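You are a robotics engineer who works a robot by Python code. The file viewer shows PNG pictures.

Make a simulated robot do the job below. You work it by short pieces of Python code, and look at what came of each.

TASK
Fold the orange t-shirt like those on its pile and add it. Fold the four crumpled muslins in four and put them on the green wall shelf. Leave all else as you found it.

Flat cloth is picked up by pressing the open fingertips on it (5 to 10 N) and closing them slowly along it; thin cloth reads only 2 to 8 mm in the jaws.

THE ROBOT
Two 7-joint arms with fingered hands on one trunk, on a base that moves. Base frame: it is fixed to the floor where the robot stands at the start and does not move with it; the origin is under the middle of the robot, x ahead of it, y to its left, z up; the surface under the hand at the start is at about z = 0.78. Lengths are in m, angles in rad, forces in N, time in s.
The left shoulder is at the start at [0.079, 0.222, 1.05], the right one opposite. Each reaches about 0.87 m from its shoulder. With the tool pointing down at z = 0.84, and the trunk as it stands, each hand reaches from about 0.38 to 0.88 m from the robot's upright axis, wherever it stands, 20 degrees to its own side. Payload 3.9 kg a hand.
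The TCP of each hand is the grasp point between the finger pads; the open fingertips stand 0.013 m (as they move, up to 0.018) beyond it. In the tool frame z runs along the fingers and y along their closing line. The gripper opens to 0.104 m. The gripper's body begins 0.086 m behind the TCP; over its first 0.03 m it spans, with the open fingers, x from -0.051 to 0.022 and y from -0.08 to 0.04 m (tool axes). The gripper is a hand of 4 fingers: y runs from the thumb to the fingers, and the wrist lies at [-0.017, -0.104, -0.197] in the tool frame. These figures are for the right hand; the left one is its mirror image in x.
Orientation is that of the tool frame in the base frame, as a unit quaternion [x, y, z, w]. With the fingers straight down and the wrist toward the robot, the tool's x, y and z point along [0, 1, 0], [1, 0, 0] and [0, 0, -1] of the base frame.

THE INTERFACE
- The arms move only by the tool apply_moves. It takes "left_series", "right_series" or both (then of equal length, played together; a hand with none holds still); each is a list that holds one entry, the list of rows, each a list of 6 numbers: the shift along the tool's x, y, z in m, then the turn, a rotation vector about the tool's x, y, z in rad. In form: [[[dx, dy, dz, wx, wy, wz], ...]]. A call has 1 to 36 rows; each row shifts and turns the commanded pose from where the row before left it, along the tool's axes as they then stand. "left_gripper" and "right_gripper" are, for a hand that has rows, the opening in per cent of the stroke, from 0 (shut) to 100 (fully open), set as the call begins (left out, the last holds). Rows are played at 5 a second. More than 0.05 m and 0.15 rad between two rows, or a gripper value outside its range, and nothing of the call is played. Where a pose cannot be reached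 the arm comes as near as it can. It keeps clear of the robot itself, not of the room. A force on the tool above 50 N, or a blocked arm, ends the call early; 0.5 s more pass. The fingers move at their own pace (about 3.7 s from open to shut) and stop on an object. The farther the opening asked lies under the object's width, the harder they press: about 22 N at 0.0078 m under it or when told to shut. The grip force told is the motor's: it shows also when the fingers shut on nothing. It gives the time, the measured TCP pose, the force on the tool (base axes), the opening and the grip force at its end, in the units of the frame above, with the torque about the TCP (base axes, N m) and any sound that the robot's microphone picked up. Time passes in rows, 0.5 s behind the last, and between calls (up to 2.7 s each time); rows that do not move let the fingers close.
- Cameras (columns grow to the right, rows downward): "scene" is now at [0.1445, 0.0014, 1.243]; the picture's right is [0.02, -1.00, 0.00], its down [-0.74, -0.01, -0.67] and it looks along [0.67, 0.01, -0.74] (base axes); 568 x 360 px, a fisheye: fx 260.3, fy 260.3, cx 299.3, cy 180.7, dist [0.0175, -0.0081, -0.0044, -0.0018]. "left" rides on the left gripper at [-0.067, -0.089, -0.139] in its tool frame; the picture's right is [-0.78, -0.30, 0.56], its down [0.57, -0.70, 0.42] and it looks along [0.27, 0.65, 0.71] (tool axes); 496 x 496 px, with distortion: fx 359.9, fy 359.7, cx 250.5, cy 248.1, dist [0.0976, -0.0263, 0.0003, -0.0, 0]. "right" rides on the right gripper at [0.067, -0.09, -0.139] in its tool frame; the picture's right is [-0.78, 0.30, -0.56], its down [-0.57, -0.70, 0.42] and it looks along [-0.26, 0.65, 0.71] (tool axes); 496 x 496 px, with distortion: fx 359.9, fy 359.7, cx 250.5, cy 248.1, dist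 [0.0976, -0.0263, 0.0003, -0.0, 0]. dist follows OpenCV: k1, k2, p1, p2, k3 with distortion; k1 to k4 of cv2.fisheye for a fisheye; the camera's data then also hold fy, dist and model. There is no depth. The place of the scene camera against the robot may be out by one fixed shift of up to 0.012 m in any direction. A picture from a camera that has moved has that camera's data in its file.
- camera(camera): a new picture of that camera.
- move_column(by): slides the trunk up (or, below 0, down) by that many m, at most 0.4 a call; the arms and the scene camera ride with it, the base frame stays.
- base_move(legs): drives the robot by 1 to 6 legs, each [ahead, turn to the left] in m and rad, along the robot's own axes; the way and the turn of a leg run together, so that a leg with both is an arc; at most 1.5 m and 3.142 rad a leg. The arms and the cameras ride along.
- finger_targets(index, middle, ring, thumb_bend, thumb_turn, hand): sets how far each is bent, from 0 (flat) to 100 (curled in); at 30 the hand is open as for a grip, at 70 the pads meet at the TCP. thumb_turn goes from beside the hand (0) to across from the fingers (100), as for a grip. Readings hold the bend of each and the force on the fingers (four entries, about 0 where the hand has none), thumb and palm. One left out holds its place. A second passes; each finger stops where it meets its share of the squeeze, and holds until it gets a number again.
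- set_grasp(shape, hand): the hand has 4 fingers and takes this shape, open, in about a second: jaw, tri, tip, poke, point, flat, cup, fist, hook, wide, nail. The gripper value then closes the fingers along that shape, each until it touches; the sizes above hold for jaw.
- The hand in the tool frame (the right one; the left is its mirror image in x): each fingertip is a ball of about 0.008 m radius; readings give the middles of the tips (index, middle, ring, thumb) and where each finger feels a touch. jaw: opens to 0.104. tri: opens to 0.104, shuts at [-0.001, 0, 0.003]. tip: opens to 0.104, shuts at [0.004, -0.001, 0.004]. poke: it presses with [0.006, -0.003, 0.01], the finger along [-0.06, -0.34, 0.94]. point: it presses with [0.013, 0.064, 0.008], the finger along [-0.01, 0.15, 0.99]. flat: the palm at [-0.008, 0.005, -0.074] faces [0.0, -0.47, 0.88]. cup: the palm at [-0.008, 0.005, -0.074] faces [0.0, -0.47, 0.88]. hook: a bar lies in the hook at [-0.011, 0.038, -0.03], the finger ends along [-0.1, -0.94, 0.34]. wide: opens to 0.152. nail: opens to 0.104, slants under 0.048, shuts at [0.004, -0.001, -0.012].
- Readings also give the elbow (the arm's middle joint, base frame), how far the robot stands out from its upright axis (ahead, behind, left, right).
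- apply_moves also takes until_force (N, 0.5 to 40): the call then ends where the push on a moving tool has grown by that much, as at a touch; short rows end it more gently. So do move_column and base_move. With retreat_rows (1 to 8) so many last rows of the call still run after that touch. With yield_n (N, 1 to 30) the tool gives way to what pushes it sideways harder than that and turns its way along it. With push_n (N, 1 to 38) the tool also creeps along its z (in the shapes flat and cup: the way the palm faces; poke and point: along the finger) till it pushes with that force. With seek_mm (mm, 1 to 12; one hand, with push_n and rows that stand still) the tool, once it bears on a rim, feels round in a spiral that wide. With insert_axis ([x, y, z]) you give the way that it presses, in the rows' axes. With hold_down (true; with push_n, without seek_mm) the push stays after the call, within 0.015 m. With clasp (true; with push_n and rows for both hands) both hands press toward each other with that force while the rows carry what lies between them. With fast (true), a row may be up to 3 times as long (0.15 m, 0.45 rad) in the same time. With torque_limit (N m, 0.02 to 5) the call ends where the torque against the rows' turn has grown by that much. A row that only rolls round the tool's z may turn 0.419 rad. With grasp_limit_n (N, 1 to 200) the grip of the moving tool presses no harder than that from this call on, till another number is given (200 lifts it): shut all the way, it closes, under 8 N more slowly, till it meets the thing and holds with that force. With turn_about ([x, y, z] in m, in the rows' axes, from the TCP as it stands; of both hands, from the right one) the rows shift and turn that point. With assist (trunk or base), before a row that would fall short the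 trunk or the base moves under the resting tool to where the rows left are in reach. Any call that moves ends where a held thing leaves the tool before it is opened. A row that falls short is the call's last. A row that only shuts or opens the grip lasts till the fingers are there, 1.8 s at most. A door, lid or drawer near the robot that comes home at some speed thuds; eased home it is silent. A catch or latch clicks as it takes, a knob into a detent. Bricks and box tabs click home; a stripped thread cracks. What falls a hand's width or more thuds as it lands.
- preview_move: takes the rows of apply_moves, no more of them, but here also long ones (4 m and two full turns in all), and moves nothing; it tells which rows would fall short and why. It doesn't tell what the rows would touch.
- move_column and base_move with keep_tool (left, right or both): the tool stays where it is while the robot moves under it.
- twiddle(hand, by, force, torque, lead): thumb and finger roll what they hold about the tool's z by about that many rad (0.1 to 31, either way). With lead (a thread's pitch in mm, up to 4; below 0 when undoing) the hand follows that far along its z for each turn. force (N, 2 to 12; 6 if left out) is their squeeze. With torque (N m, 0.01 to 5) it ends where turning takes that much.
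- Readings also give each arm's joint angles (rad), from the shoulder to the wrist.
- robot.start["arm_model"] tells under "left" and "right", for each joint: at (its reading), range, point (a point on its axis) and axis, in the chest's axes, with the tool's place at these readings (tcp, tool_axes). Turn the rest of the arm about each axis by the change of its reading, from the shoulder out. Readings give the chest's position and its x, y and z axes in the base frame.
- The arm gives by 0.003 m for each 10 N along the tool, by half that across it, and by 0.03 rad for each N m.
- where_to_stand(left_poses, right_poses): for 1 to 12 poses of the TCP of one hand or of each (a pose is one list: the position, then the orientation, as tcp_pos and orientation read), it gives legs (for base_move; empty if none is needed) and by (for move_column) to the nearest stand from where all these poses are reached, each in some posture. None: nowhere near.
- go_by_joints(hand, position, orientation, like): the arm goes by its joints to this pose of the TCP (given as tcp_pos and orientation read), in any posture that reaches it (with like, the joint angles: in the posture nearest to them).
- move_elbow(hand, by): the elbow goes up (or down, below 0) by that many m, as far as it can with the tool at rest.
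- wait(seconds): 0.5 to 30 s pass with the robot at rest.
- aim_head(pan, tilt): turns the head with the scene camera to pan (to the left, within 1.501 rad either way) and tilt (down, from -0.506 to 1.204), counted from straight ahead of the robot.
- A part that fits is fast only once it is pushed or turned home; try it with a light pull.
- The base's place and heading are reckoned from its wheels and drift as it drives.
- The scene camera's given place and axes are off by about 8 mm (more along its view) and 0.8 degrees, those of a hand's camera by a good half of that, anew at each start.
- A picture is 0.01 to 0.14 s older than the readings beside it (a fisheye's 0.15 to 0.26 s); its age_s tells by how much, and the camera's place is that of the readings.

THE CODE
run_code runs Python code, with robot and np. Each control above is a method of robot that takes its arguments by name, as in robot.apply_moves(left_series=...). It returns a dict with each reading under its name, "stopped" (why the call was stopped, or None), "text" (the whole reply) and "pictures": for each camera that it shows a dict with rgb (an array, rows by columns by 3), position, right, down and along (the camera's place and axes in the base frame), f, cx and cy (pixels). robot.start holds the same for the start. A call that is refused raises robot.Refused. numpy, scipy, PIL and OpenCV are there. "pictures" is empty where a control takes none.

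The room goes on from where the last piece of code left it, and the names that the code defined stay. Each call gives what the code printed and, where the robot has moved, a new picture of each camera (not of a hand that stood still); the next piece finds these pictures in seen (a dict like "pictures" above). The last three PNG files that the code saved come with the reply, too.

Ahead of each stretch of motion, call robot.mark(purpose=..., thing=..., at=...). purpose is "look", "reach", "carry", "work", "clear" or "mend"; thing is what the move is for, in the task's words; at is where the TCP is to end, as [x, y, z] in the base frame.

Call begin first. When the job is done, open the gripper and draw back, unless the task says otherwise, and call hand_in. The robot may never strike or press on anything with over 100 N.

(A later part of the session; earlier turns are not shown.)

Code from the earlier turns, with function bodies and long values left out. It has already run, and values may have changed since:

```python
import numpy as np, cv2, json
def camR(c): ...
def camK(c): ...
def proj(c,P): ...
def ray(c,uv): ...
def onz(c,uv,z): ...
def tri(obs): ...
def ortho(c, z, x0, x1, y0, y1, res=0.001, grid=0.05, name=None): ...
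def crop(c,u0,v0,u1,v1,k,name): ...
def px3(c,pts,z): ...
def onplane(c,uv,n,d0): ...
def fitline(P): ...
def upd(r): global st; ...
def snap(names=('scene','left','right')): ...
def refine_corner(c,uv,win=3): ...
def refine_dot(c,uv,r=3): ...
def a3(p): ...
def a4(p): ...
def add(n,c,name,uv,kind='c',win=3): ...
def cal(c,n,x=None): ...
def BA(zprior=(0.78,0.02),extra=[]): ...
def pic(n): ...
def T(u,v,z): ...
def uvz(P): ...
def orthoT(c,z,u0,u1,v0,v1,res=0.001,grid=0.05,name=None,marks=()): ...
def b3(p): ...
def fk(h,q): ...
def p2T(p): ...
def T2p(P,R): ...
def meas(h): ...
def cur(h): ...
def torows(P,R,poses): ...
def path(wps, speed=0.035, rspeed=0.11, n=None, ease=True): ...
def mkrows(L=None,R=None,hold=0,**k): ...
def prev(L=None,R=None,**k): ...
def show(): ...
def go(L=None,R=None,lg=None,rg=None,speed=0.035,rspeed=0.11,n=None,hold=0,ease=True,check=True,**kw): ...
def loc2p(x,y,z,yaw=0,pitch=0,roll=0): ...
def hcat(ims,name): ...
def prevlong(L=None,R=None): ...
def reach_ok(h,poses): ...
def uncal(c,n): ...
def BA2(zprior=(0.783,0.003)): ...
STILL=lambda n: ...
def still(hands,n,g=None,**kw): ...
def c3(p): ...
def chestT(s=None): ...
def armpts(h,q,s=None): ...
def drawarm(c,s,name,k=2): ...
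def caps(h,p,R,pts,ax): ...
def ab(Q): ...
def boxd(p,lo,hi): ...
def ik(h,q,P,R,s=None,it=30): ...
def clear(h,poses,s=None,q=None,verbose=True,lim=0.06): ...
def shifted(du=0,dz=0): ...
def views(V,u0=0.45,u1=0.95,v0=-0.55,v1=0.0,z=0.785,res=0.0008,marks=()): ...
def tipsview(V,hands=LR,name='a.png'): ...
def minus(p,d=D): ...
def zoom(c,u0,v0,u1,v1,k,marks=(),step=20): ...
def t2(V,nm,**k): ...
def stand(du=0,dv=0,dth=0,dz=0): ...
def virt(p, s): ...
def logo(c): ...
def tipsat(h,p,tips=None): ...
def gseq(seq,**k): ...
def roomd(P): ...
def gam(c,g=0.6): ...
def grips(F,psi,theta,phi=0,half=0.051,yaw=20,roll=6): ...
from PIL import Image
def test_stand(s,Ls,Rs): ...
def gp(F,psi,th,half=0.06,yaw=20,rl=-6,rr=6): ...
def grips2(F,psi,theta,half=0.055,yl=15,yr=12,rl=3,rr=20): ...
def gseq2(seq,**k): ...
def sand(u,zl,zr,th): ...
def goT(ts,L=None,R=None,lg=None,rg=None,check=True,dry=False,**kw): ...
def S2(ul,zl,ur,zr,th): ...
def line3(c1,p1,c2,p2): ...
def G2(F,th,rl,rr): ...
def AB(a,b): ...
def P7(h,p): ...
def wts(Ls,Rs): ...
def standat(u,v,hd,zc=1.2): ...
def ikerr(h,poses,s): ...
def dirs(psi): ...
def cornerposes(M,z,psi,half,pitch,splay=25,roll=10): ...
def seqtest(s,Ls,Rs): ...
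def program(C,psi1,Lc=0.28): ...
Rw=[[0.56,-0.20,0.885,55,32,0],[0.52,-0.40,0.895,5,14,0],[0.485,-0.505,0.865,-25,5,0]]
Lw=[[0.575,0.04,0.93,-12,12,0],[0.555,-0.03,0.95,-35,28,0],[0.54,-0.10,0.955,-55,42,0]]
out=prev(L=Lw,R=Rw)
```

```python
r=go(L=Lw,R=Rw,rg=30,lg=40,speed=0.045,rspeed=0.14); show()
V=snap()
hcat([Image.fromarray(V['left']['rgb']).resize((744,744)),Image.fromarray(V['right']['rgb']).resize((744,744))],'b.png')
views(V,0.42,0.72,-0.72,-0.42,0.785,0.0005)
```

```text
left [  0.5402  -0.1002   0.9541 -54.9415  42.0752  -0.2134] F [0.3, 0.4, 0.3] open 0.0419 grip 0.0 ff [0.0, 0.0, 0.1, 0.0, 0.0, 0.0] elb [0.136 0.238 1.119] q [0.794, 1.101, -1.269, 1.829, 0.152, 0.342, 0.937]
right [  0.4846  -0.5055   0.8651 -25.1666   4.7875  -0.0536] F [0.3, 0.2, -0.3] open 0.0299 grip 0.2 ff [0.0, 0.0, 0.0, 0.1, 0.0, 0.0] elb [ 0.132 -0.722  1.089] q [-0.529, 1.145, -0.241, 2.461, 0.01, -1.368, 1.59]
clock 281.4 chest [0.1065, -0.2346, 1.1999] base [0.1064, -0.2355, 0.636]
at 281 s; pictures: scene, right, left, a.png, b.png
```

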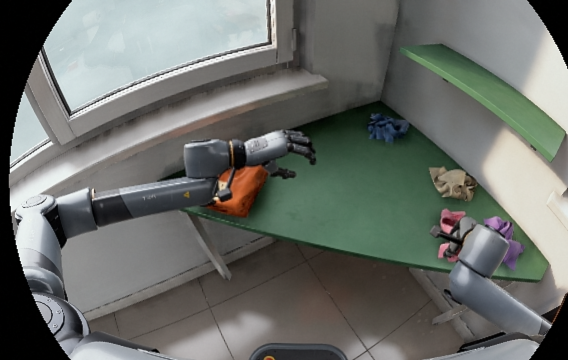

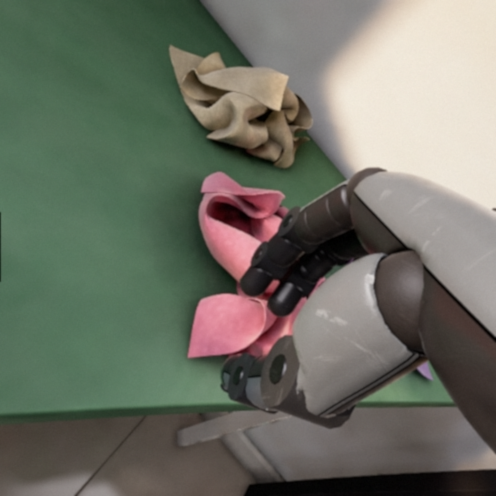

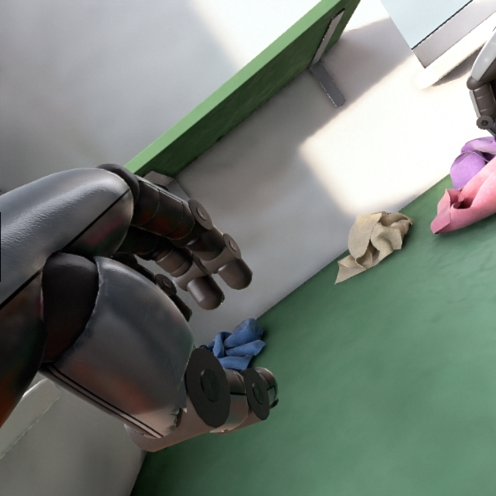

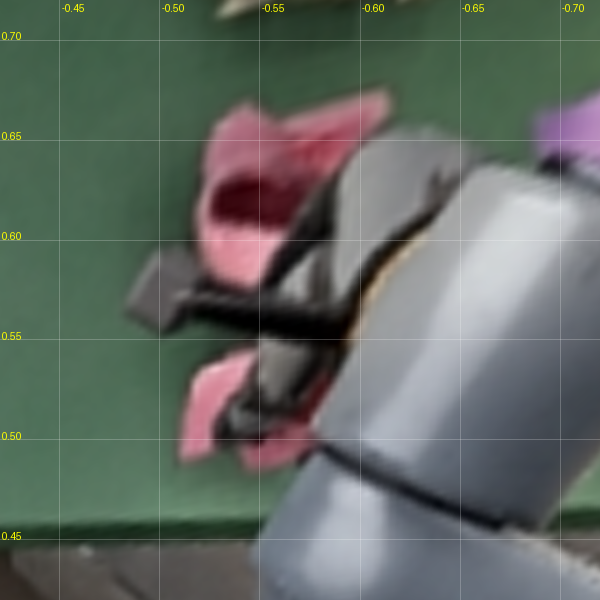

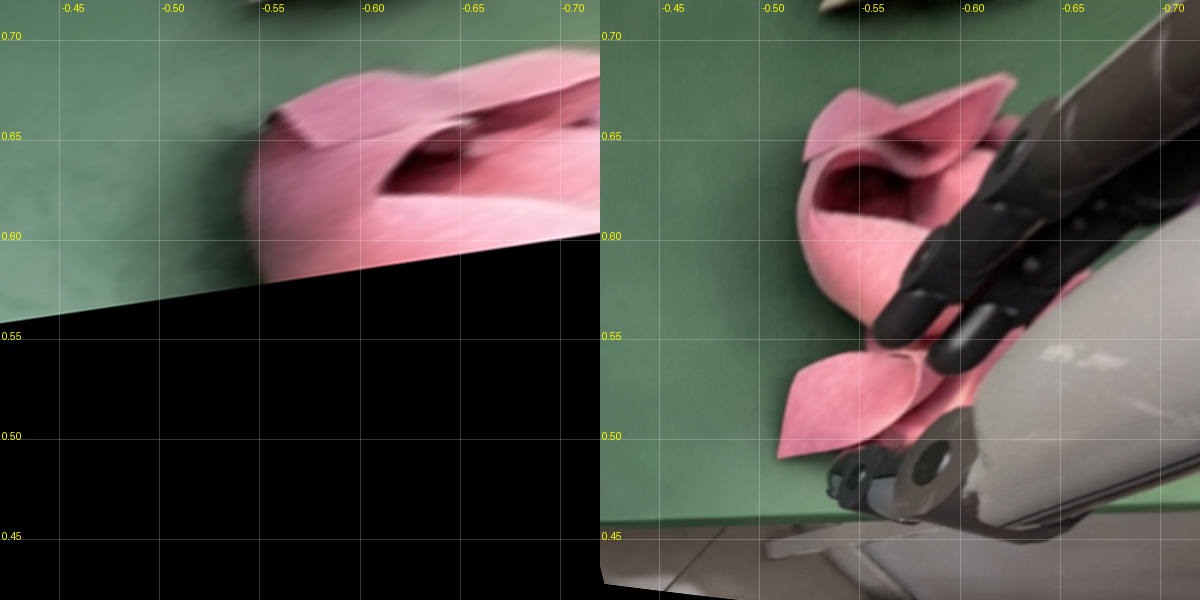

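```python
t2(V,'tip',right=(188,358),scene=(438.5,255.5))
def pinch(hands,n1=2,n2=5,push=6):
    r=still(hands,n1,push_n=push)
    r=still(hands,n2,g=0,push_n=push); return r
Rw=[[0.503,-0.521,0.825,-33,1,0],[0.508,-0.524,0.799,-35,0,0]]
out=prev(R=Rw)
r=go(R=Rw,rg=20,speed=0.025); show(); print(np.round(tipsat('right',cur('right')),3))
V=snap(['right']); zoom(V['right'],100,200,400,480,3).save('a.png')
```

```text
tip [ 0.4855 -0.5017  0.8032] [[np.float64(3.1), np.float64(-0.6)], [np.float64(-0.7), np.float64(0.1)]]
5 rows: ['every row is in reach']
left [  0.5401  -0.0999   0.9543 -54.863   42.1058  -0.1349] F [0.5, 0.2, 0.6] open 0.0419 grip 0.0 ff [0.1, 0.1, 0.0, 0.0, 0.0, 0.0] elb [0.136 0.238 1.119] q [0.796, 1.103, -1.269, 1.831, 0.152, 0.34, 0.941]
right [  0.5084  -0.5234   0.7989 -34.7555   0.271   -0.2113] F [0.3, 0.2, 0.2] open 0.0217 grip 0.1 ff [0.0, 0.1, 0.0, 0.0, 0.0, 0.0] elb [ 0.154 -0.702  1.049] q [-0.361, 1.042, -0.365, 2.225, 0.059, -1.382, 1.655]
clock 282.7 chest [0.1064, -0.2345, 1.199] base [0.1064, -0.2355, 0.636]
[[ 0.527 -0.527  0.795]
 [ 0.516 -0.542  0.795]
 [ 0.506 -0.559  0.799]
 [ 0.492 -0.513  0.796]]
at 283 s; pictures: scene, right, a.png
```

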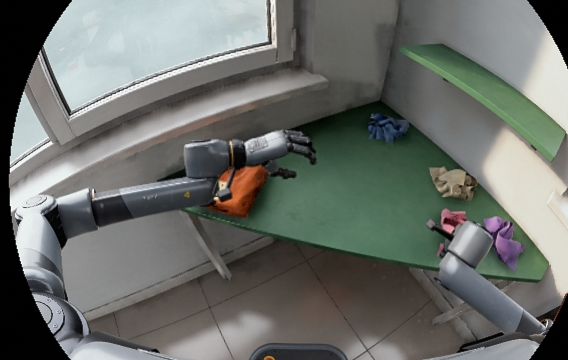

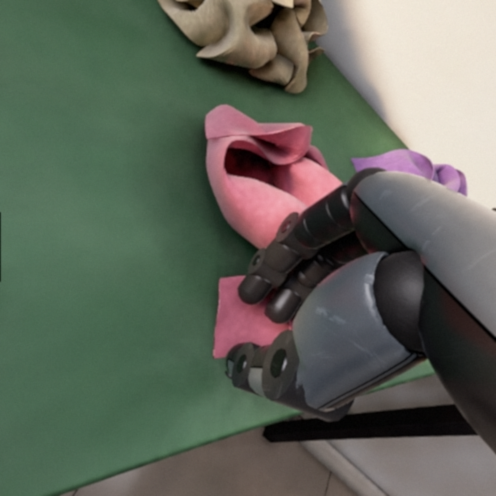

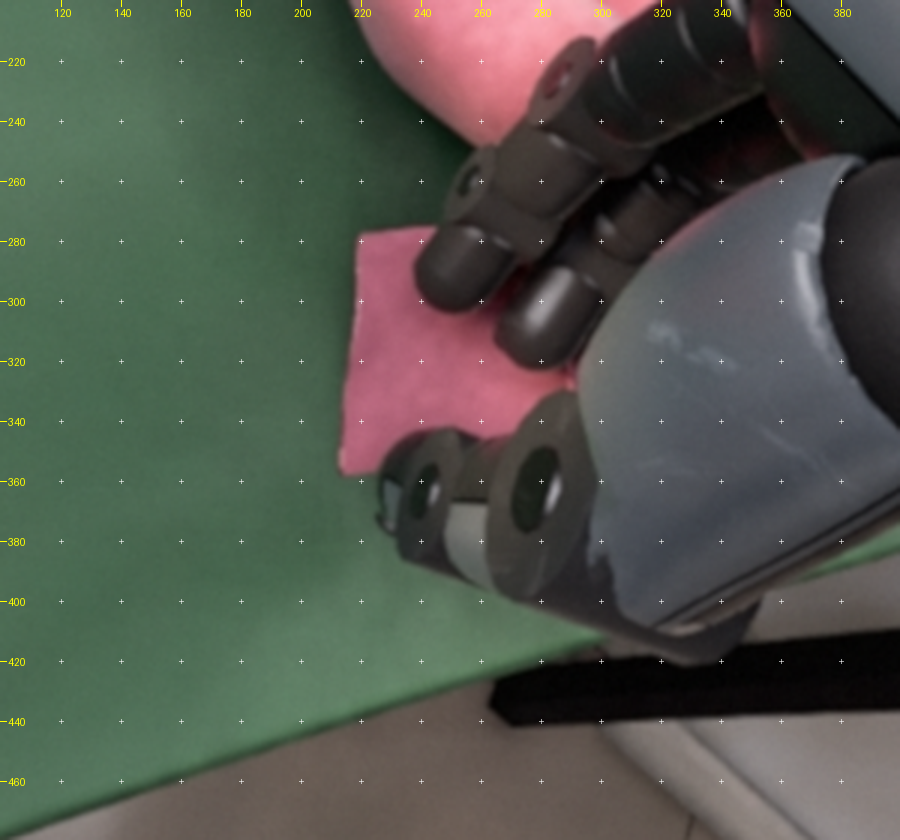

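```python
r=pinch(['right']); show()
robot.mark(purpose='work',thing='pink muslin',at=list(T(0.60,-0.33,1.20)))
r=go(R=[[0.51,-0.515,0.85,-30,8,0]],n=4); show()
V=snap(); hcat([Image.fromarray(V['right']['rgb']).resize((744,744))],'a.png')
```

```text
left [  0.5402  -0.0996   0.9546 -54.863   42.1058  -0.1349] F [0.4, 0.2, 0.5] open 0.0419 grip 0.0 ff [0.0, 0.0, 0.0, 0.0, 0.0, 0.1] elb [0.136 0.238 1.119] q [0.796, 1.103, -1.269, 1.831, 0.152, 0.34, 0.939]
right [  0.5094  -0.5232   0.7938 -34.7556   0.3415  -0.1209] F [1.7, 0.1, 6.3] open 0.0 grip 22.4 ff [0.0, 0.0, 0.0, 0.0, 0.1, 0.1] elb [ 0.154 -0.701  1.047] q [-0.356, 1.033, -0.377, 2.208, 0.045, -1.37, 1.658]
clock 286.1 chest [0.1059, -0.2343, 1.199] base [0.1065, -0.2355, 0.636]
left [  0.5405  -0.0999   0.9545 -54.863   42.1058  -0.1349] F [0.4, 0.4, 0.5] open 0.0419 grip 0.1 ff [0.0, 0.1, 0.1, 0.1, 0.0, 0.0] elb [0.136 0.238 1.119] q [0.796, 1.103, -1.269, 1.831, 0.152, 0.34, 0.941]
right [  0.5094  -0.5153   0.8477 -30.0425   7.9131  -0.2438] F [0.5, 0.4, -0.4] open 0.0 grip 2.9 ff [0.0, 0.0, 0.0, 0.1, 0.0, 0.1] elb [ 0.149 -0.712  1.067] q [-0.414, 1.1, -0.337, 2.347, -0.061, -1.407, 1.653]
clock 287.4 chest [0.1064, -0.2345, 1.1991] base [0.1064, -0.2355, 0.636]
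at 288 s; pictures: scene, right, a.png
```

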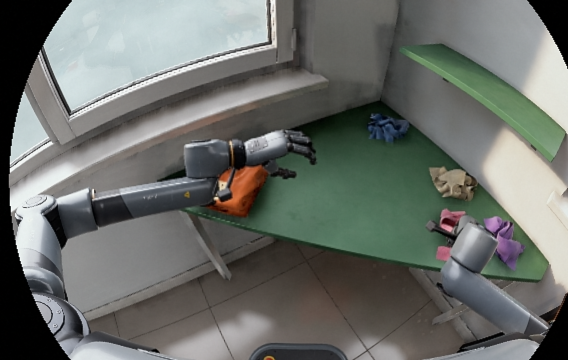

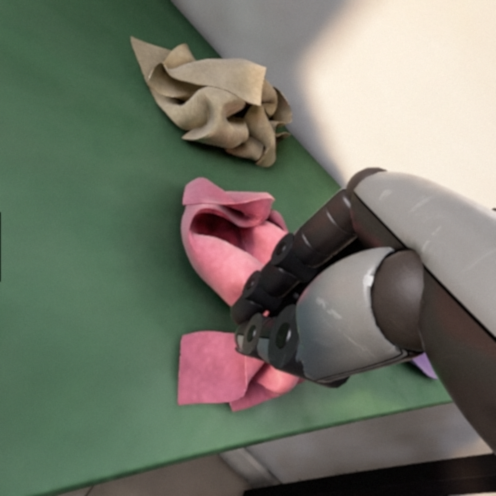

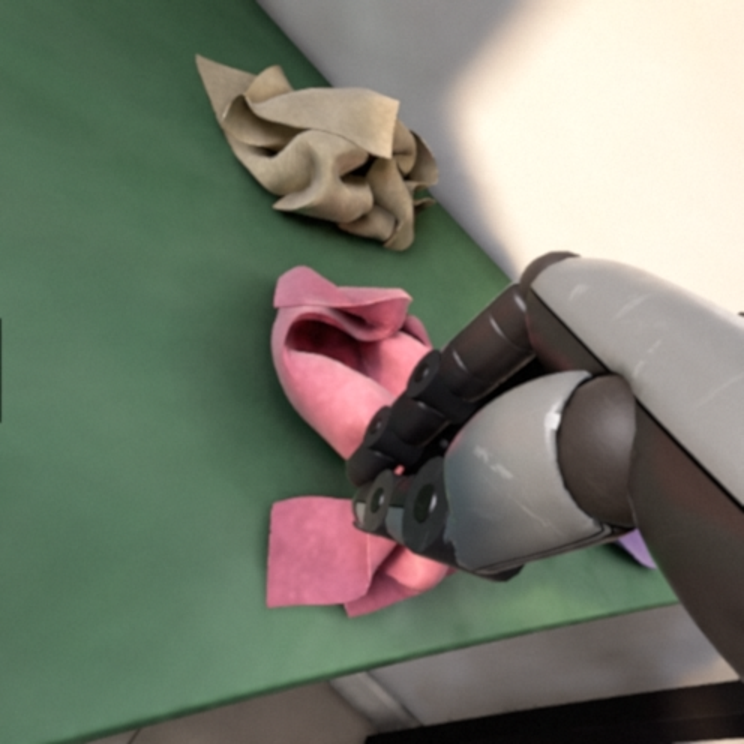

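```python
hcat([orthoT(V['right'],0.783,0.45,0.62,-0.64,-0.47,0.00025),zoom(V['right'],150,290,330,440,4.5)],'a.png')
```

```text
at 288 s; pictures: a.png
```

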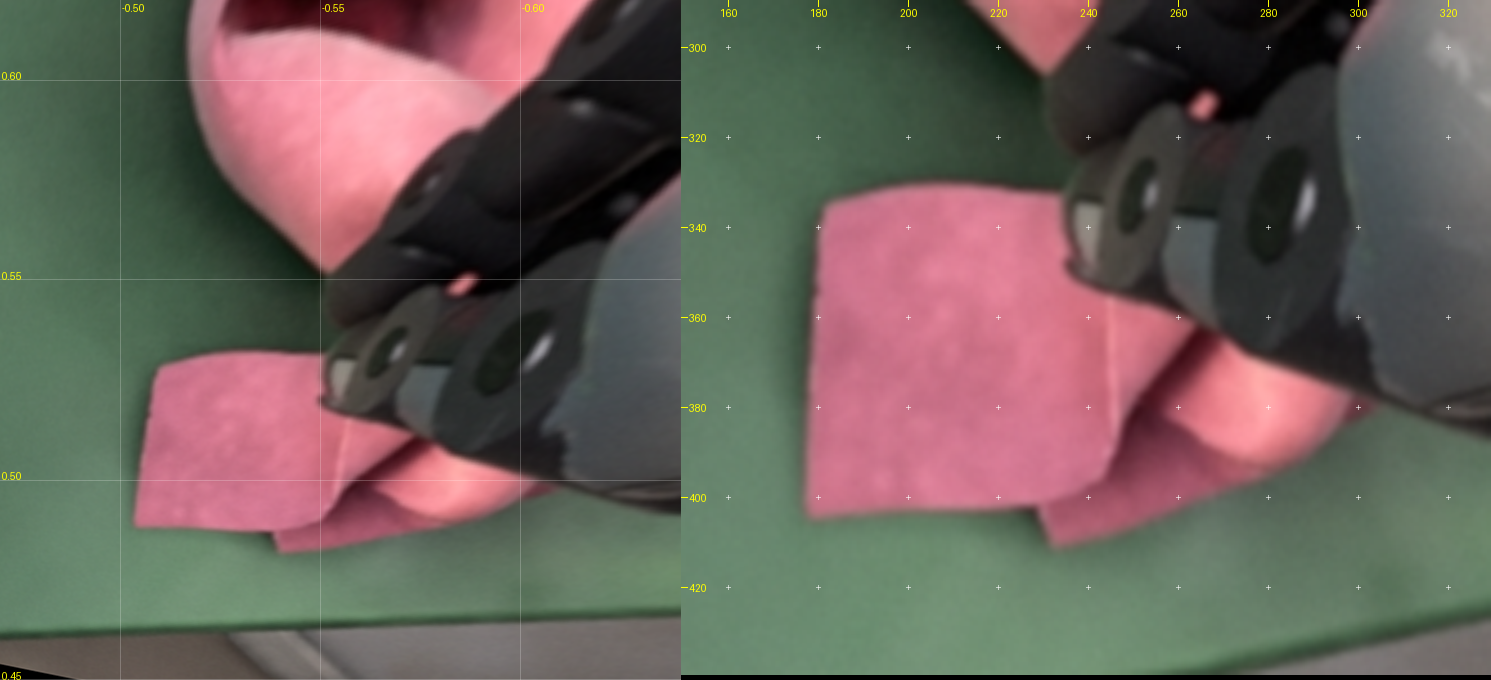

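```python
robot.mark(purpose='mend',thing='pink muslin',at=list(T(0.51,-0.532,0.795)))
def pinchpose(h,thumb,yaw,op,z=0.799,pitch=0):
    d=dirs(yaw)[0]; c=np.array(thumb)+d*(op/100*0.104/2+0.009); return [c[0],c[1],z,yaw,pitch,0]
p=pinchpose('right',(0.498,-0.514),-54,26); print(np.round(p,3))
Rw=[[p[0],p[1]+0.003,0.825,-50,2,0],p]
out=prev(R=Rw)
r=go(R=Rw,rg=26,speed=0.02); show(); print(np.round(tipsat('right',cur('right')),3))
V=snap(['right']); tp=tipsat('right',cur('right')); 
zoom(V['right'],150,230,360,440,4,marks=[(t[0],t[1],0.783) for t in tp]).save('a.png')
```

```text
[  0.511  -0.532   0.799 -54.      0.      0.   ]
7 rows: ['every row is in reach']
left [  0.5403  -0.0997   0.9545 -54.863   42.1058  -0.1349] F [0.4, 0.3, 0.4] open 0.0419 grip 0.1 ff [0.0, 0.0, 0.1, 0.0, 0.1, 0.0] elb [0.136 0.238 1.119] q [0.796, 1.103, -1.269, 1.829, 0.152, 0.34, 0.939]
right [  0.5112  -0.5317   0.7985 -54.2647  -0.3501   0.3176] F [0.4, 0.1, 0.3] open 0.0273 grip 0.0 ff [0.0, 0.0, 0.1, 0.0, 0.1, 0.0] elb [ 0.164 -0.674  1.012] q [-0.26, 0.895, -0.368, 2.161, 0.056, -1.642, 1.822]
clock 289.4 chest [0.1062, -0.2344, 1.1995] base [0.1064, -0.2355, 0.636]
[[ 0.53  -0.543  0.795]
 [ 0.514 -0.556  0.795]
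 [ 0.498 -0.567  0.799]
 [ 0.497 -0.513  0.797]]
at 290 s; pictures: scene, right, a.png
```

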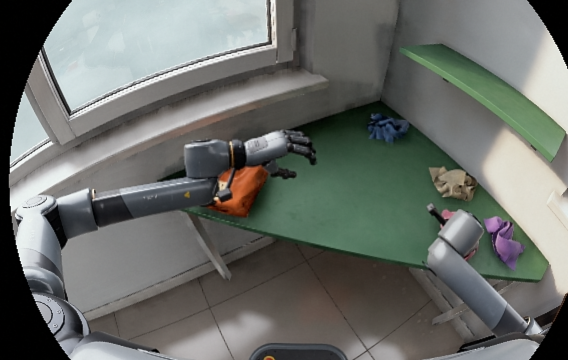

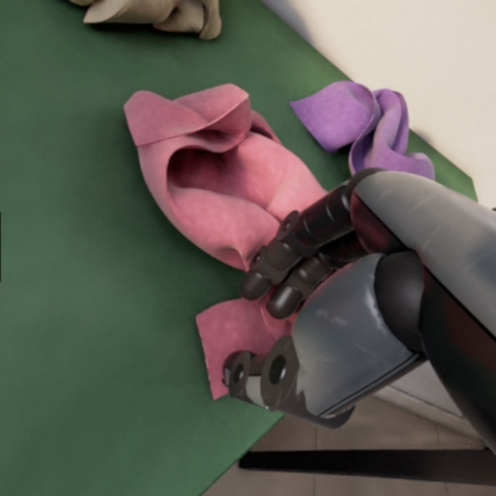

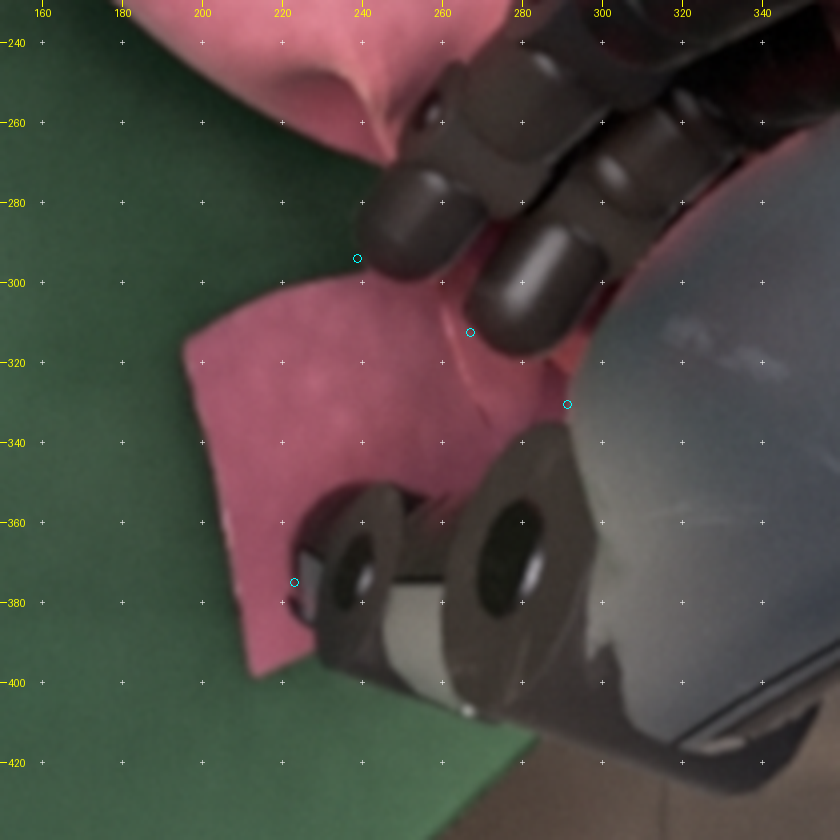

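```python
r=pinch(['right'],n1=2,n2=6,push=8); show(); print(np.round(tipsat('right',cur('right')),3))
V=snap(['right']); zoom(V['right'],150,230,360,440,4).save('a.png')
```

```text
left [  0.5397  -0.0994   0.9549 -54.9121  42.1559  -0.0074] F [0.5, 0.5, 0.4] open 0.0419 grip 0.1 ff [0.0, 0.1, 0.0, 0.0, 0.1, 0.0] elb [0.136 0.238 1.119] q [0.796, 1.103, -1.269, 1.829, 0.152, 0.34, 0.939]
right [  0.5114  -0.5307   0.794  -54.165    0.0691   0.6132] F [1.0, 0.4, 8.8] open 0.0 grip 21.8 ff [0.1, 0.0, 0.0, 0.0, 0.0, 0.0] elb [ 0.164 -0.673  1.01 ] q [-0.258, 0.888, -0.379, 2.145, 0.04, -1.628, 1.829]
clock 293.3 chest [0.1052, -0.2343, 1.1997] base [0.1064, -0.2355, 0.636]
[[ 0.519 -0.529  0.79 ]
 [ 0.505 -0.54   0.792]
 [ 0.489 -0.549  0.793]
 [ 0.508 -0.529  0.792]]
at 293 s; pictures: scene, right, a.png
```

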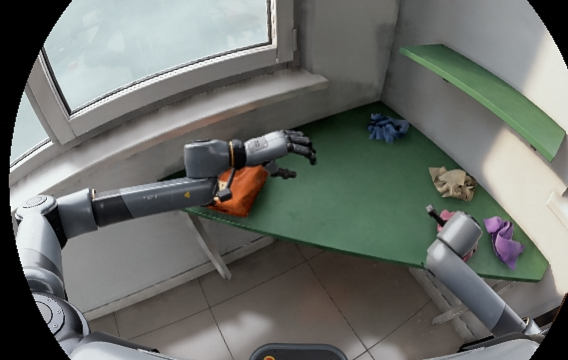

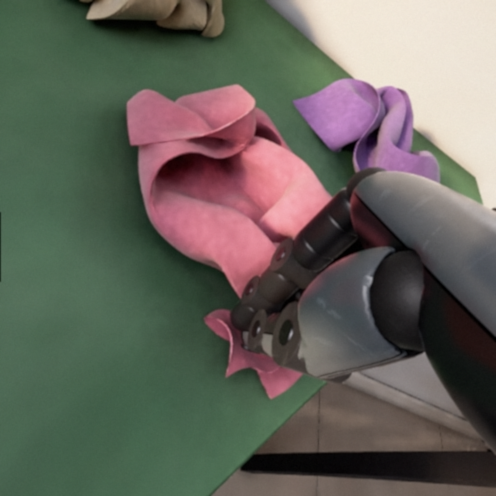

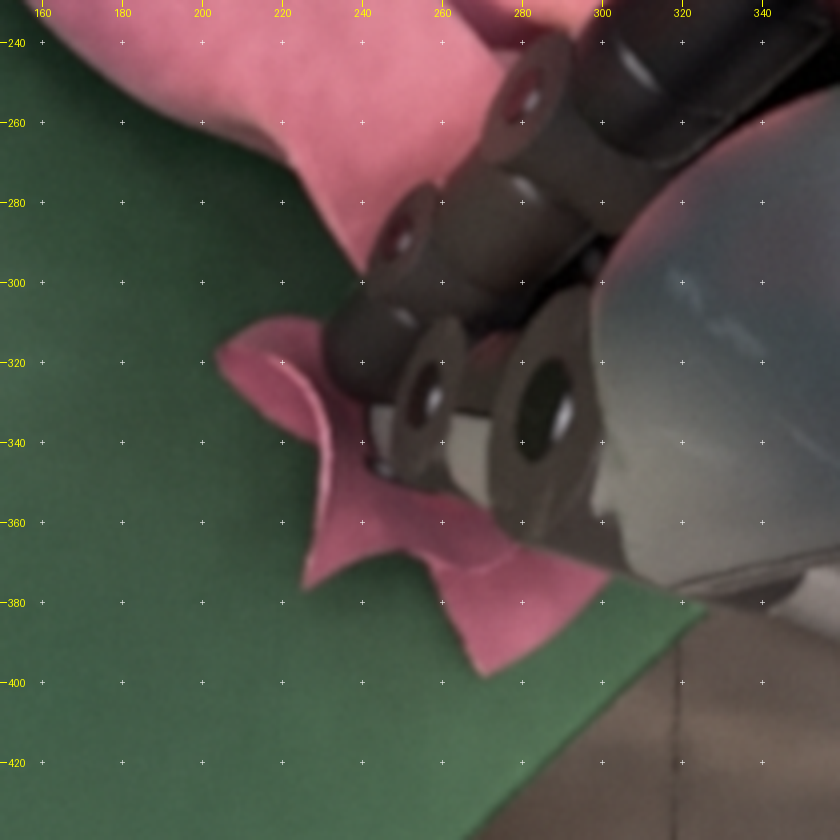

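```python
robot.mark(purpose='work',thing='pink muslin',at=list(T(0.60,-0.33,1.18)))
Rw=[[0.515,-0.525,0.83,-45,6,0],[0.55,-0.47,0.93,-15,20,0]]
out=prev(R=Rw)
r=go(R=Rw); show()
V=snap(); hcat([Image.fromarray(V['left']['rgb']).resize((744,744)),Image.fromarray(V['right']['rgb']).resize((744,744))],'a.png')
```

```text
9 rows: ['every row is in reach']
left [  0.5405  -0.0999   0.9545 -54.863   42.1058  -0.1349] F [0.5, 0.3, 0.7] open 0.0419 grip 0.0 ff [0.1, 0.0, 0.0, 0.0, 0.0, 0.0] elb [0.136 0.238 1.119] q [0.796, 1.103, -1.269, 1.831, 0.152, 0.34, 0.941]
right [  0.5508  -0.4704   0.9252 -14.8095  19.5483  -0.3443] F [0.4, 0.0, 0.0] open 0.0 grip 2.8 ff [0.0, 0.0, 0.0, 0.1, 0.0, 0.0] elb [ 0.179 -0.72   1.091] q [-0.328, 1.213, -0.326, 2.429, -0.143, -1.311, 1.559]
clock 295.5 chest [0.1065, -0.2346, 1.1987] base [0.1064, -0.2355, 0.636]
at 296 s; pictures: scene, right, a.png
```

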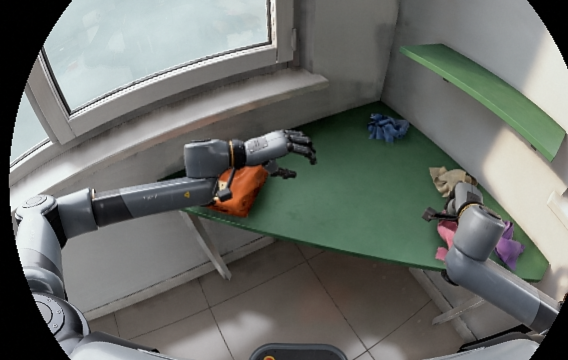

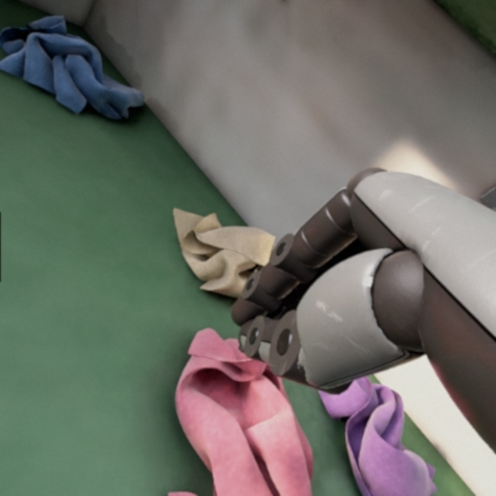

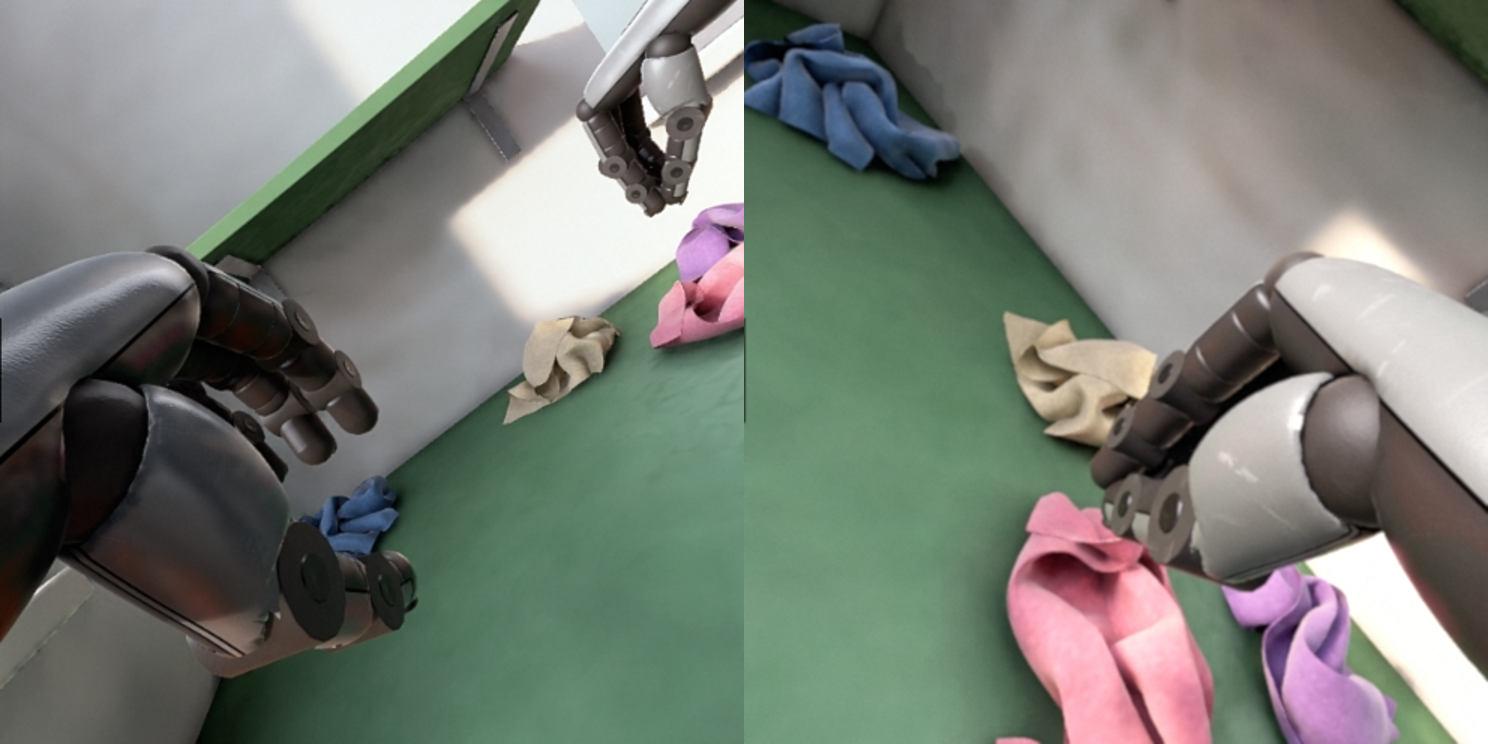

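```python
hcat([zoom(V['right'],150,300,350,496,3.6),zoom(V['left'],400,140,496,260,5.5)],'a.png')
zoom(V['scene'],410,190,540,290,8).save('b.png')
t2(V,'far corner',right=(188,353),left=(434,230))
t2(V,'far top',right=(209,328),left=(449,188))
```

```text
far corner [ 0.6265 -0.5058  0.8059] [[np.float64(1.5), np.float64(-12.6)], [np.float64(8.6), np.float64(-0.1)]]
far top [ 0.5837 -0.4809  0.8673] [[np.float64(-2.0), np.float64(8.6)], [np.float64(-5.3), np.float64(-0.3)]]
at 296 s; pictures: a.png, b.png
```

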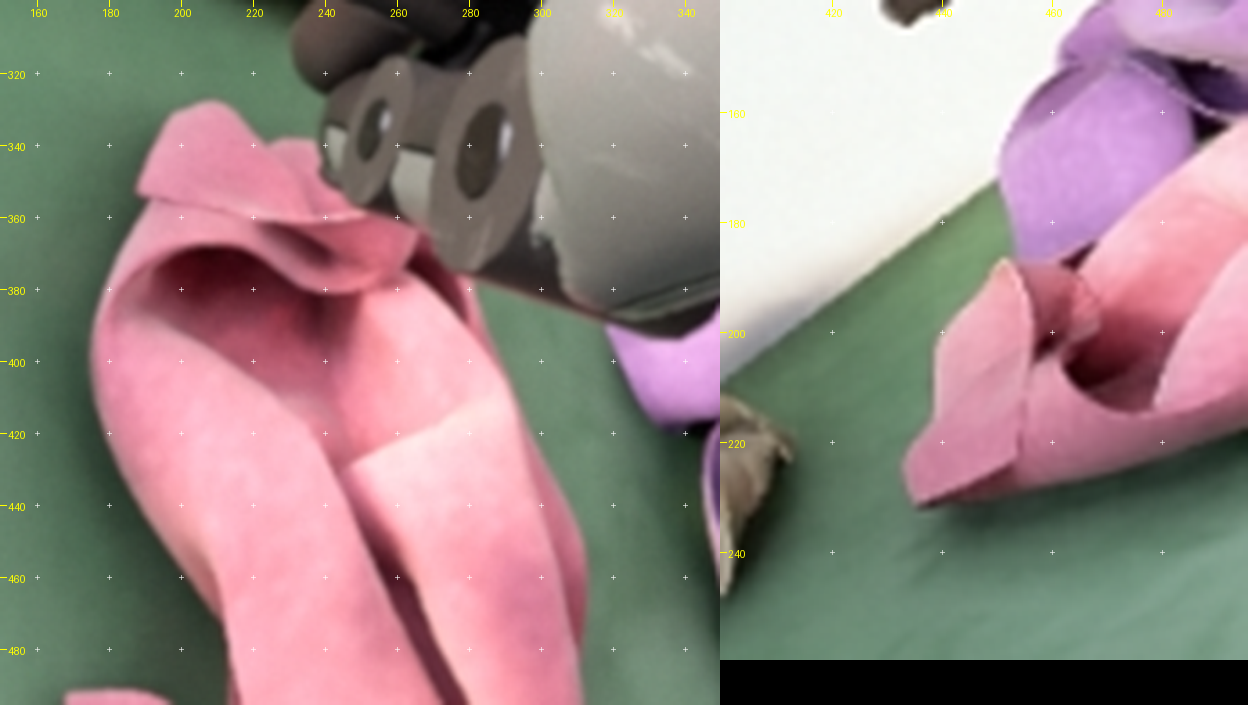

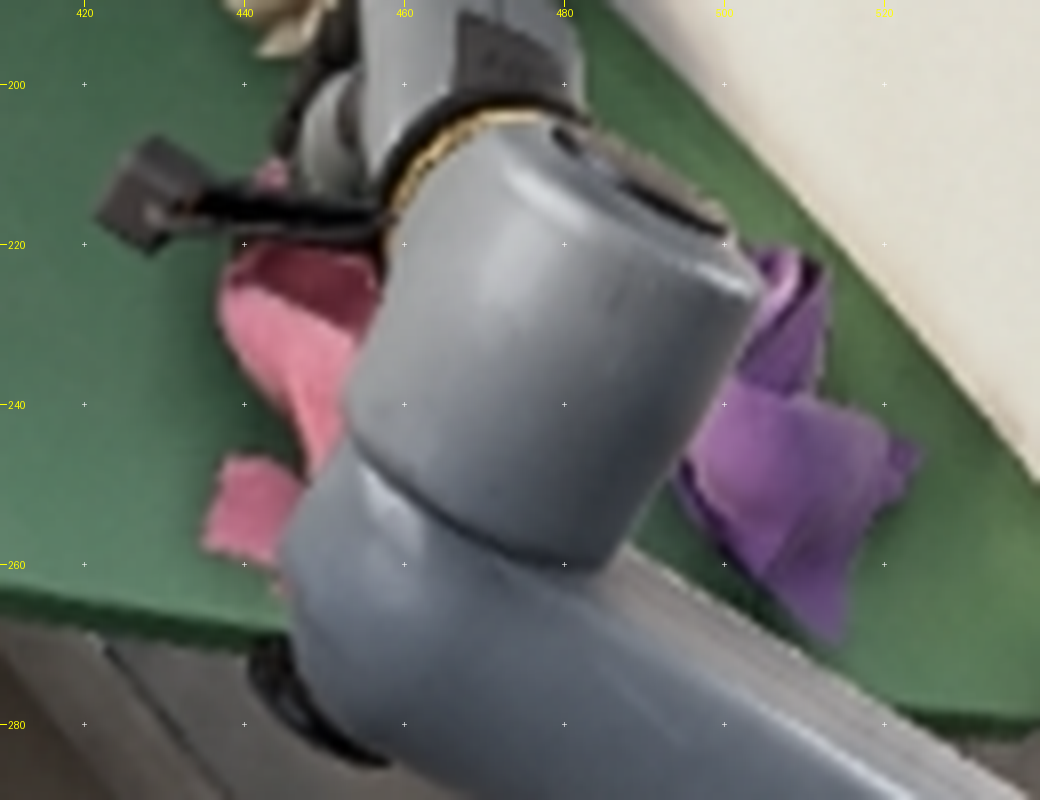

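```python
print(np.round(uvz(onz(V['scene'],[(434.5,258),(437.5,247),(443.5,263.5)],0.783)),3))
robot.mark(purpose='mend',thing='pink muslin',at=list(T(0.45,-0.505,0.783)))
Rw=[[0.51,-0.485,0.875,-12,35,0],[0.468,-0.502,0.81,-12,48,0]]
out=prev(R=Rw+[[0.478,-0.505,0.767,-12,48,0],[0.44,-0.50,0.775,-12,52,0]]); clear('right',out['right'])
tp=[[0.01,0.035,0.004],[-0.011,0.035,0.004],[-0.033,0.035,0.0],[0,-0.035,0.002]]
print(np.round(tipsat('right',[0.478,-0.505,0.767,-12,48,0],tp),3))
```

```text
[[ 0.487 -0.501  0.783]
 [ 0.523 -0.51   0.783]
 [ 0.476 -0.53   0.783]]
10 rows: ['every row is in reach']
right ikerr 0.000 {'table': (0.031, 'thumb', 7)}
[[ 0.506 -0.501  0.79 ]
 [ 0.502 -0.521  0.79 ]
 [ 0.494 -0.542  0.793]
 [ 0.457 -0.5    0.74 ]]
at 296 s; pictures: scene
```

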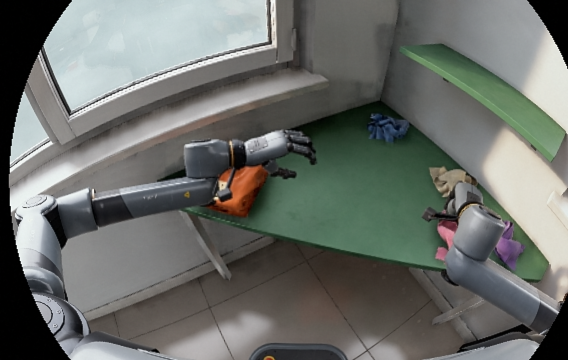

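```python
def by_finger(h,F,yaw,pitch,op,roll=0):
    # pose whose index/middle mid point is at F for opening op (m)
    P,R=p2T([F[0],F[1],F[2],yaw,pitch,roll]); Q=P-R@np.array([0,op/2+0.008,0.004]); return list(uvz(Q))+[yaw,pitch,roll]
p0=by_finger('right',(0.513,-0.519,0.803),-12,42,0.075); print(np.round(p0,3))
Rw=[[0.50,-0.49,0.87,-12,32,0],[0.470,-0.508,0.815,-12,42,0],p0]
out=prev(R=Rw); 
r=go(R=Rw,rg=72,n=12); show(); print(np.round(tipsat('right',cur('right')),3))
V=snap(['right']); tp=tipsat('right',cur('right')); 
zoom(V['right'],100,150,400,496,2.8,marks=[(t[0],t[1],0.783) for t in tp[:3]]).save('a.png')
```

```text
[  0.477  -0.511   0.776 -12.     42.      0.   ]
8 rows: ['every row is in reach']
left [  0.5404  -0.0999   0.9545 -54.863   42.1058  -0.1349] F [0.5, 0.3, 0.4] open 0.0419 grip 0.1 ff [0.1, 0.0, 0.1, 0.0, 0.0, 0.0] elb [0.136 0.238 1.119] q [0.798, 1.105, -1.269, 1.831, 0.152, 0.34, 0.941]
right [  0.4776  -0.511    0.7757 -12.1522  41.8244   0.3231] F [0.8, 0.1, -0.1] open 0.0718 grip 0.1 ff [0.1, 0.0, 0.1, 0.0, 0.1, 0.1] elb [ 0.087 -0.697  1.049] q [-0.586, 0.965, -0.569, 1.894, -1.309, -1.07, 2.281]
clock 298.4 chest [0.1064, -0.2346, 1.1984] base [0.1064, -0.2355, 0.636]
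[[ 0.516 -0.509  0.802]
 [ 0.511 -0.529  0.803]
 [ 0.503 -0.55   0.806]
 [ 0.445 -0.504  0.743]]
at 298 s; pictures: scene, right, a.png
```

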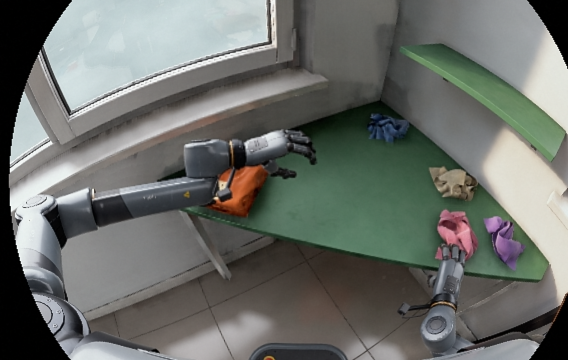

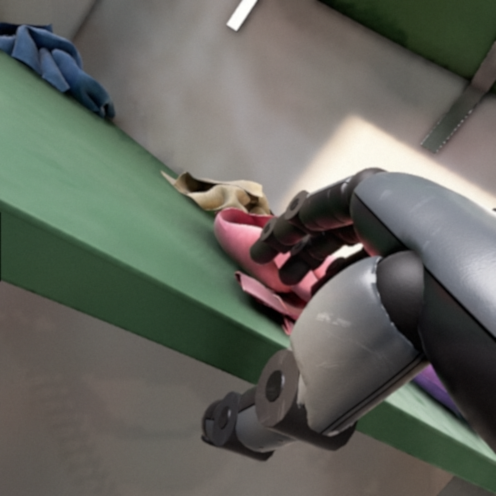

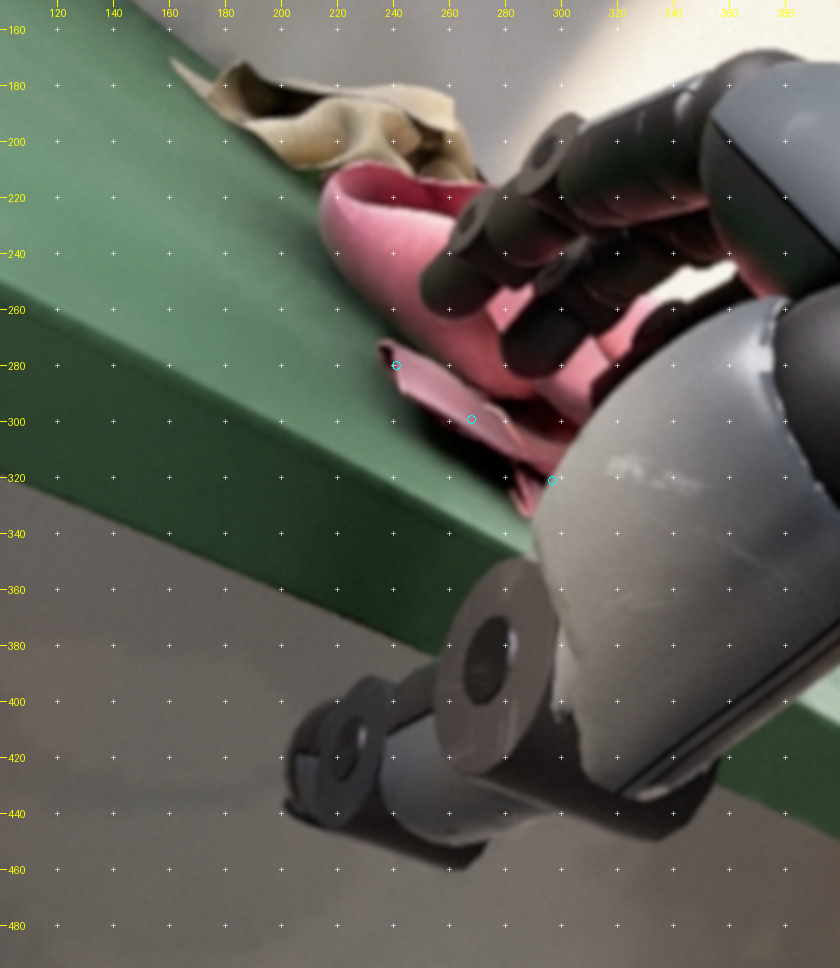

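```python
op=0.072
Rw=[by_finger('right',(0.512,-0.521,0.7915),-12,42,op),by_finger('right',(0.500,-0.519,0.7905),-12,43,op),by_finger('right',(0.464,-0.511,0.7905),-12,50,op)]
r=goT([0.6,1.0,2.0],R=Rw); show(); print(np.round(tipsat('right',cur('right')),3))
V=snap(['right','scene']); tp=tipsat('right',cur('right')); 
hcat([zoom(V['right'],100,150,400,496,2.4),zoom(V['scene'],410,190,500,290,8)],'a.png')
```

```text
left [  0.5404  -0.0999   0.9546 -54.863   42.1058  -0.1349] F [0.6, 0.3, 0.5] open 0.0419 grip 0.0 ff [0.0, 0.1, 0.0, 0.0, 0.0, 0.0] elb [0.136 0.238 1.119] q [0.798, 1.103, -1.269, 1.831, 0.152, 0.34, 0.941]
right [  0.4331  -0.5042   0.7595 -11.7987  50.1164   0.0819] F [0.7, 0.1, 0.0] open 0.0718 grip 0.1 ff [0.0, 0.1, 0.1, 0.1, 0.1, 0.0] elb [ 0.07  -0.683  1.035] q [-0.604, 0.885, -0.656, 1.766, -1.564, -1.234, 2.433]
clock 300.7 chest [0.1063, -0.2346, 1.1984] base [0.1064, -0.2355, 0.636]
[[ 0.467 -0.501  0.791]
 [ 0.462 -0.521  0.791]
 [ 0.455 -0.543  0.795]
 [ 0.405 -0.498  0.723]]
at 301 s; pictures: scene, right, a.png
```

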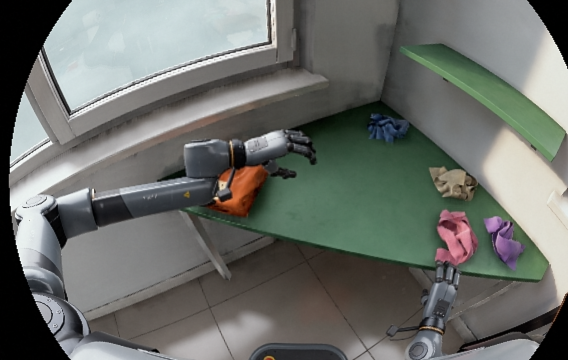

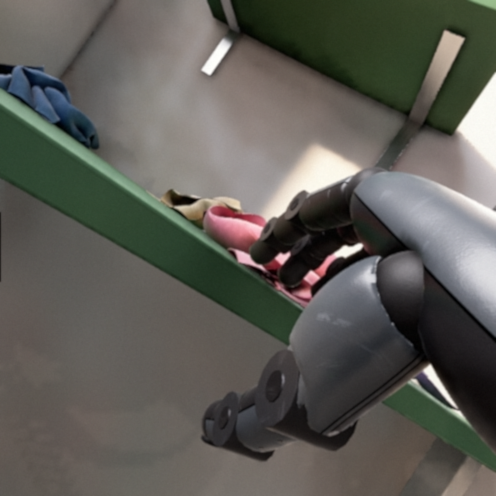

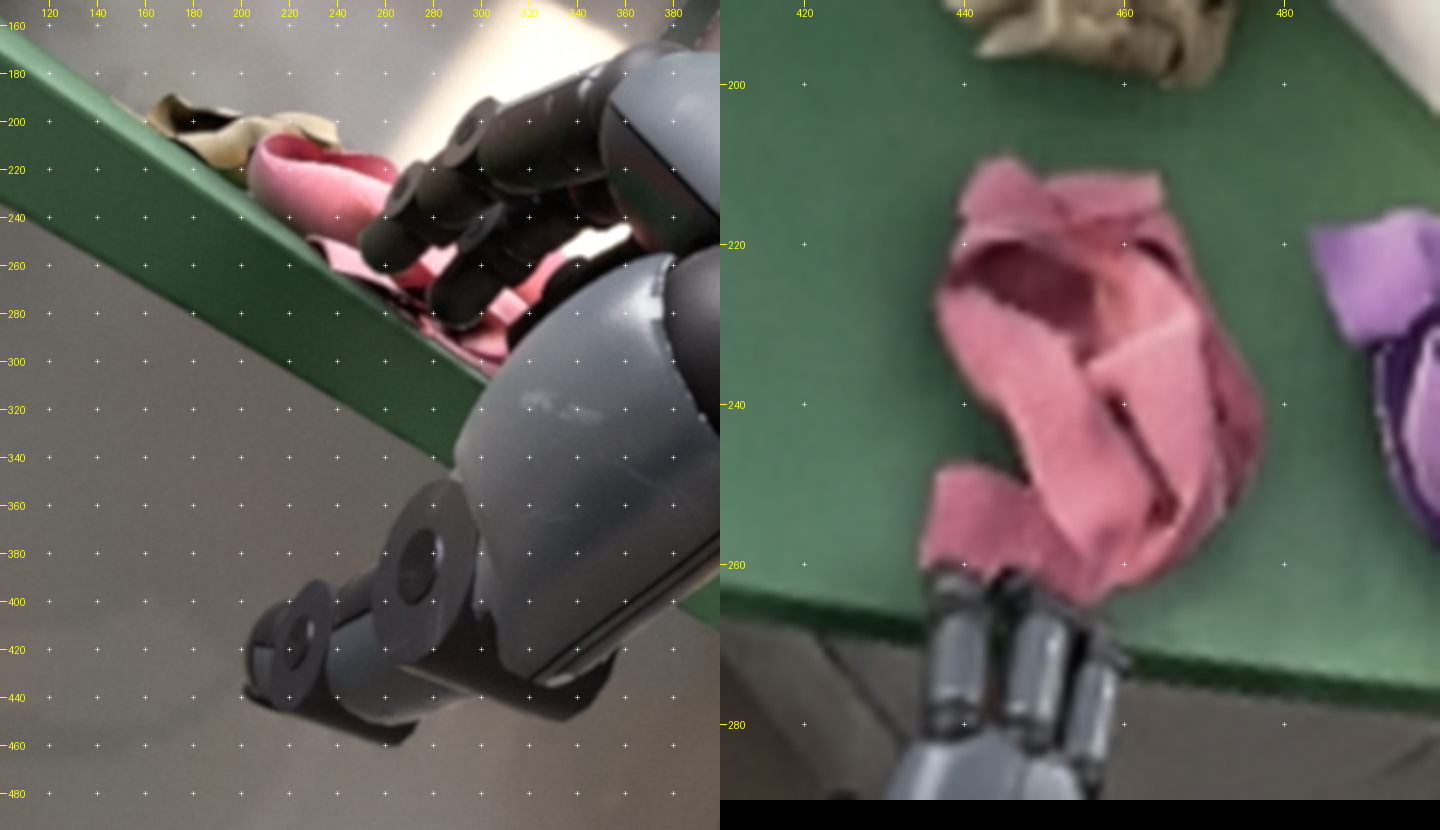

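```python
Rw=[by_finger('right',(0.470,-0.512,0.803),-12,48,op),by_finger('right',(0.503,-0.519,0.806),-12,44,op),by_finger('right',(0.508,-0.520,0.797),-12,43,op)]
r=goT([0.4,1.0,1.4],R=Rw)
r=go(R=[by_finger('right',(0.508,-0.520,0.781),-12,43,op)],n=8,ease=False,until_force=3); show(); print(np.round(tipsat('right',cur('right')),3))
V=snap(['right']); zoom(V['right'],150,180,380,400,3.6).save('a.png')
```

```text
STOPPED: stopped in row 8 (right hand): the force on the tool changed by as much as was asked; the commanded pose now lies on the row's line, as far along as the tool got
left [  0.5402  -0.0997   0.9545 -54.863   42.1058  -0.1349] F [0.5, 0.3, 0.5] open 0.0419 grip 0.0 ff [0.1, 0.0, 0.0, 0.1, 0.1, 0.1] elb [0.136 0.238 1.119] q [0.796, 1.103, -1.269, 1.831, 0.152, 0.34, 0.941]
right [  0.4738  -0.5127   0.7598 -12.4404  43.4548   0.0562] F [1.3, 0.3, 2.0] open 0.0722 grip 0.0 ff [0.1, 0.0, 0.0, 0.0, 0.0, 0.1] elb [ 0.088 -0.692  1.039] q [-0.559, 0.934, -0.604, 1.819, -1.365, -1.098, 2.334]
clock 304.6 chest [0.1061, -0.2345, 1.1987] base [0.1064, -0.2355, 0.636]
[[ 0.511 -0.51   0.787]
 [ 0.507 -0.531  0.789]
 [ 0.499 -0.553  0.791]
 [ 0.442 -0.506  0.727]]
at 305 s; pictures: scene, right, a.png
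```

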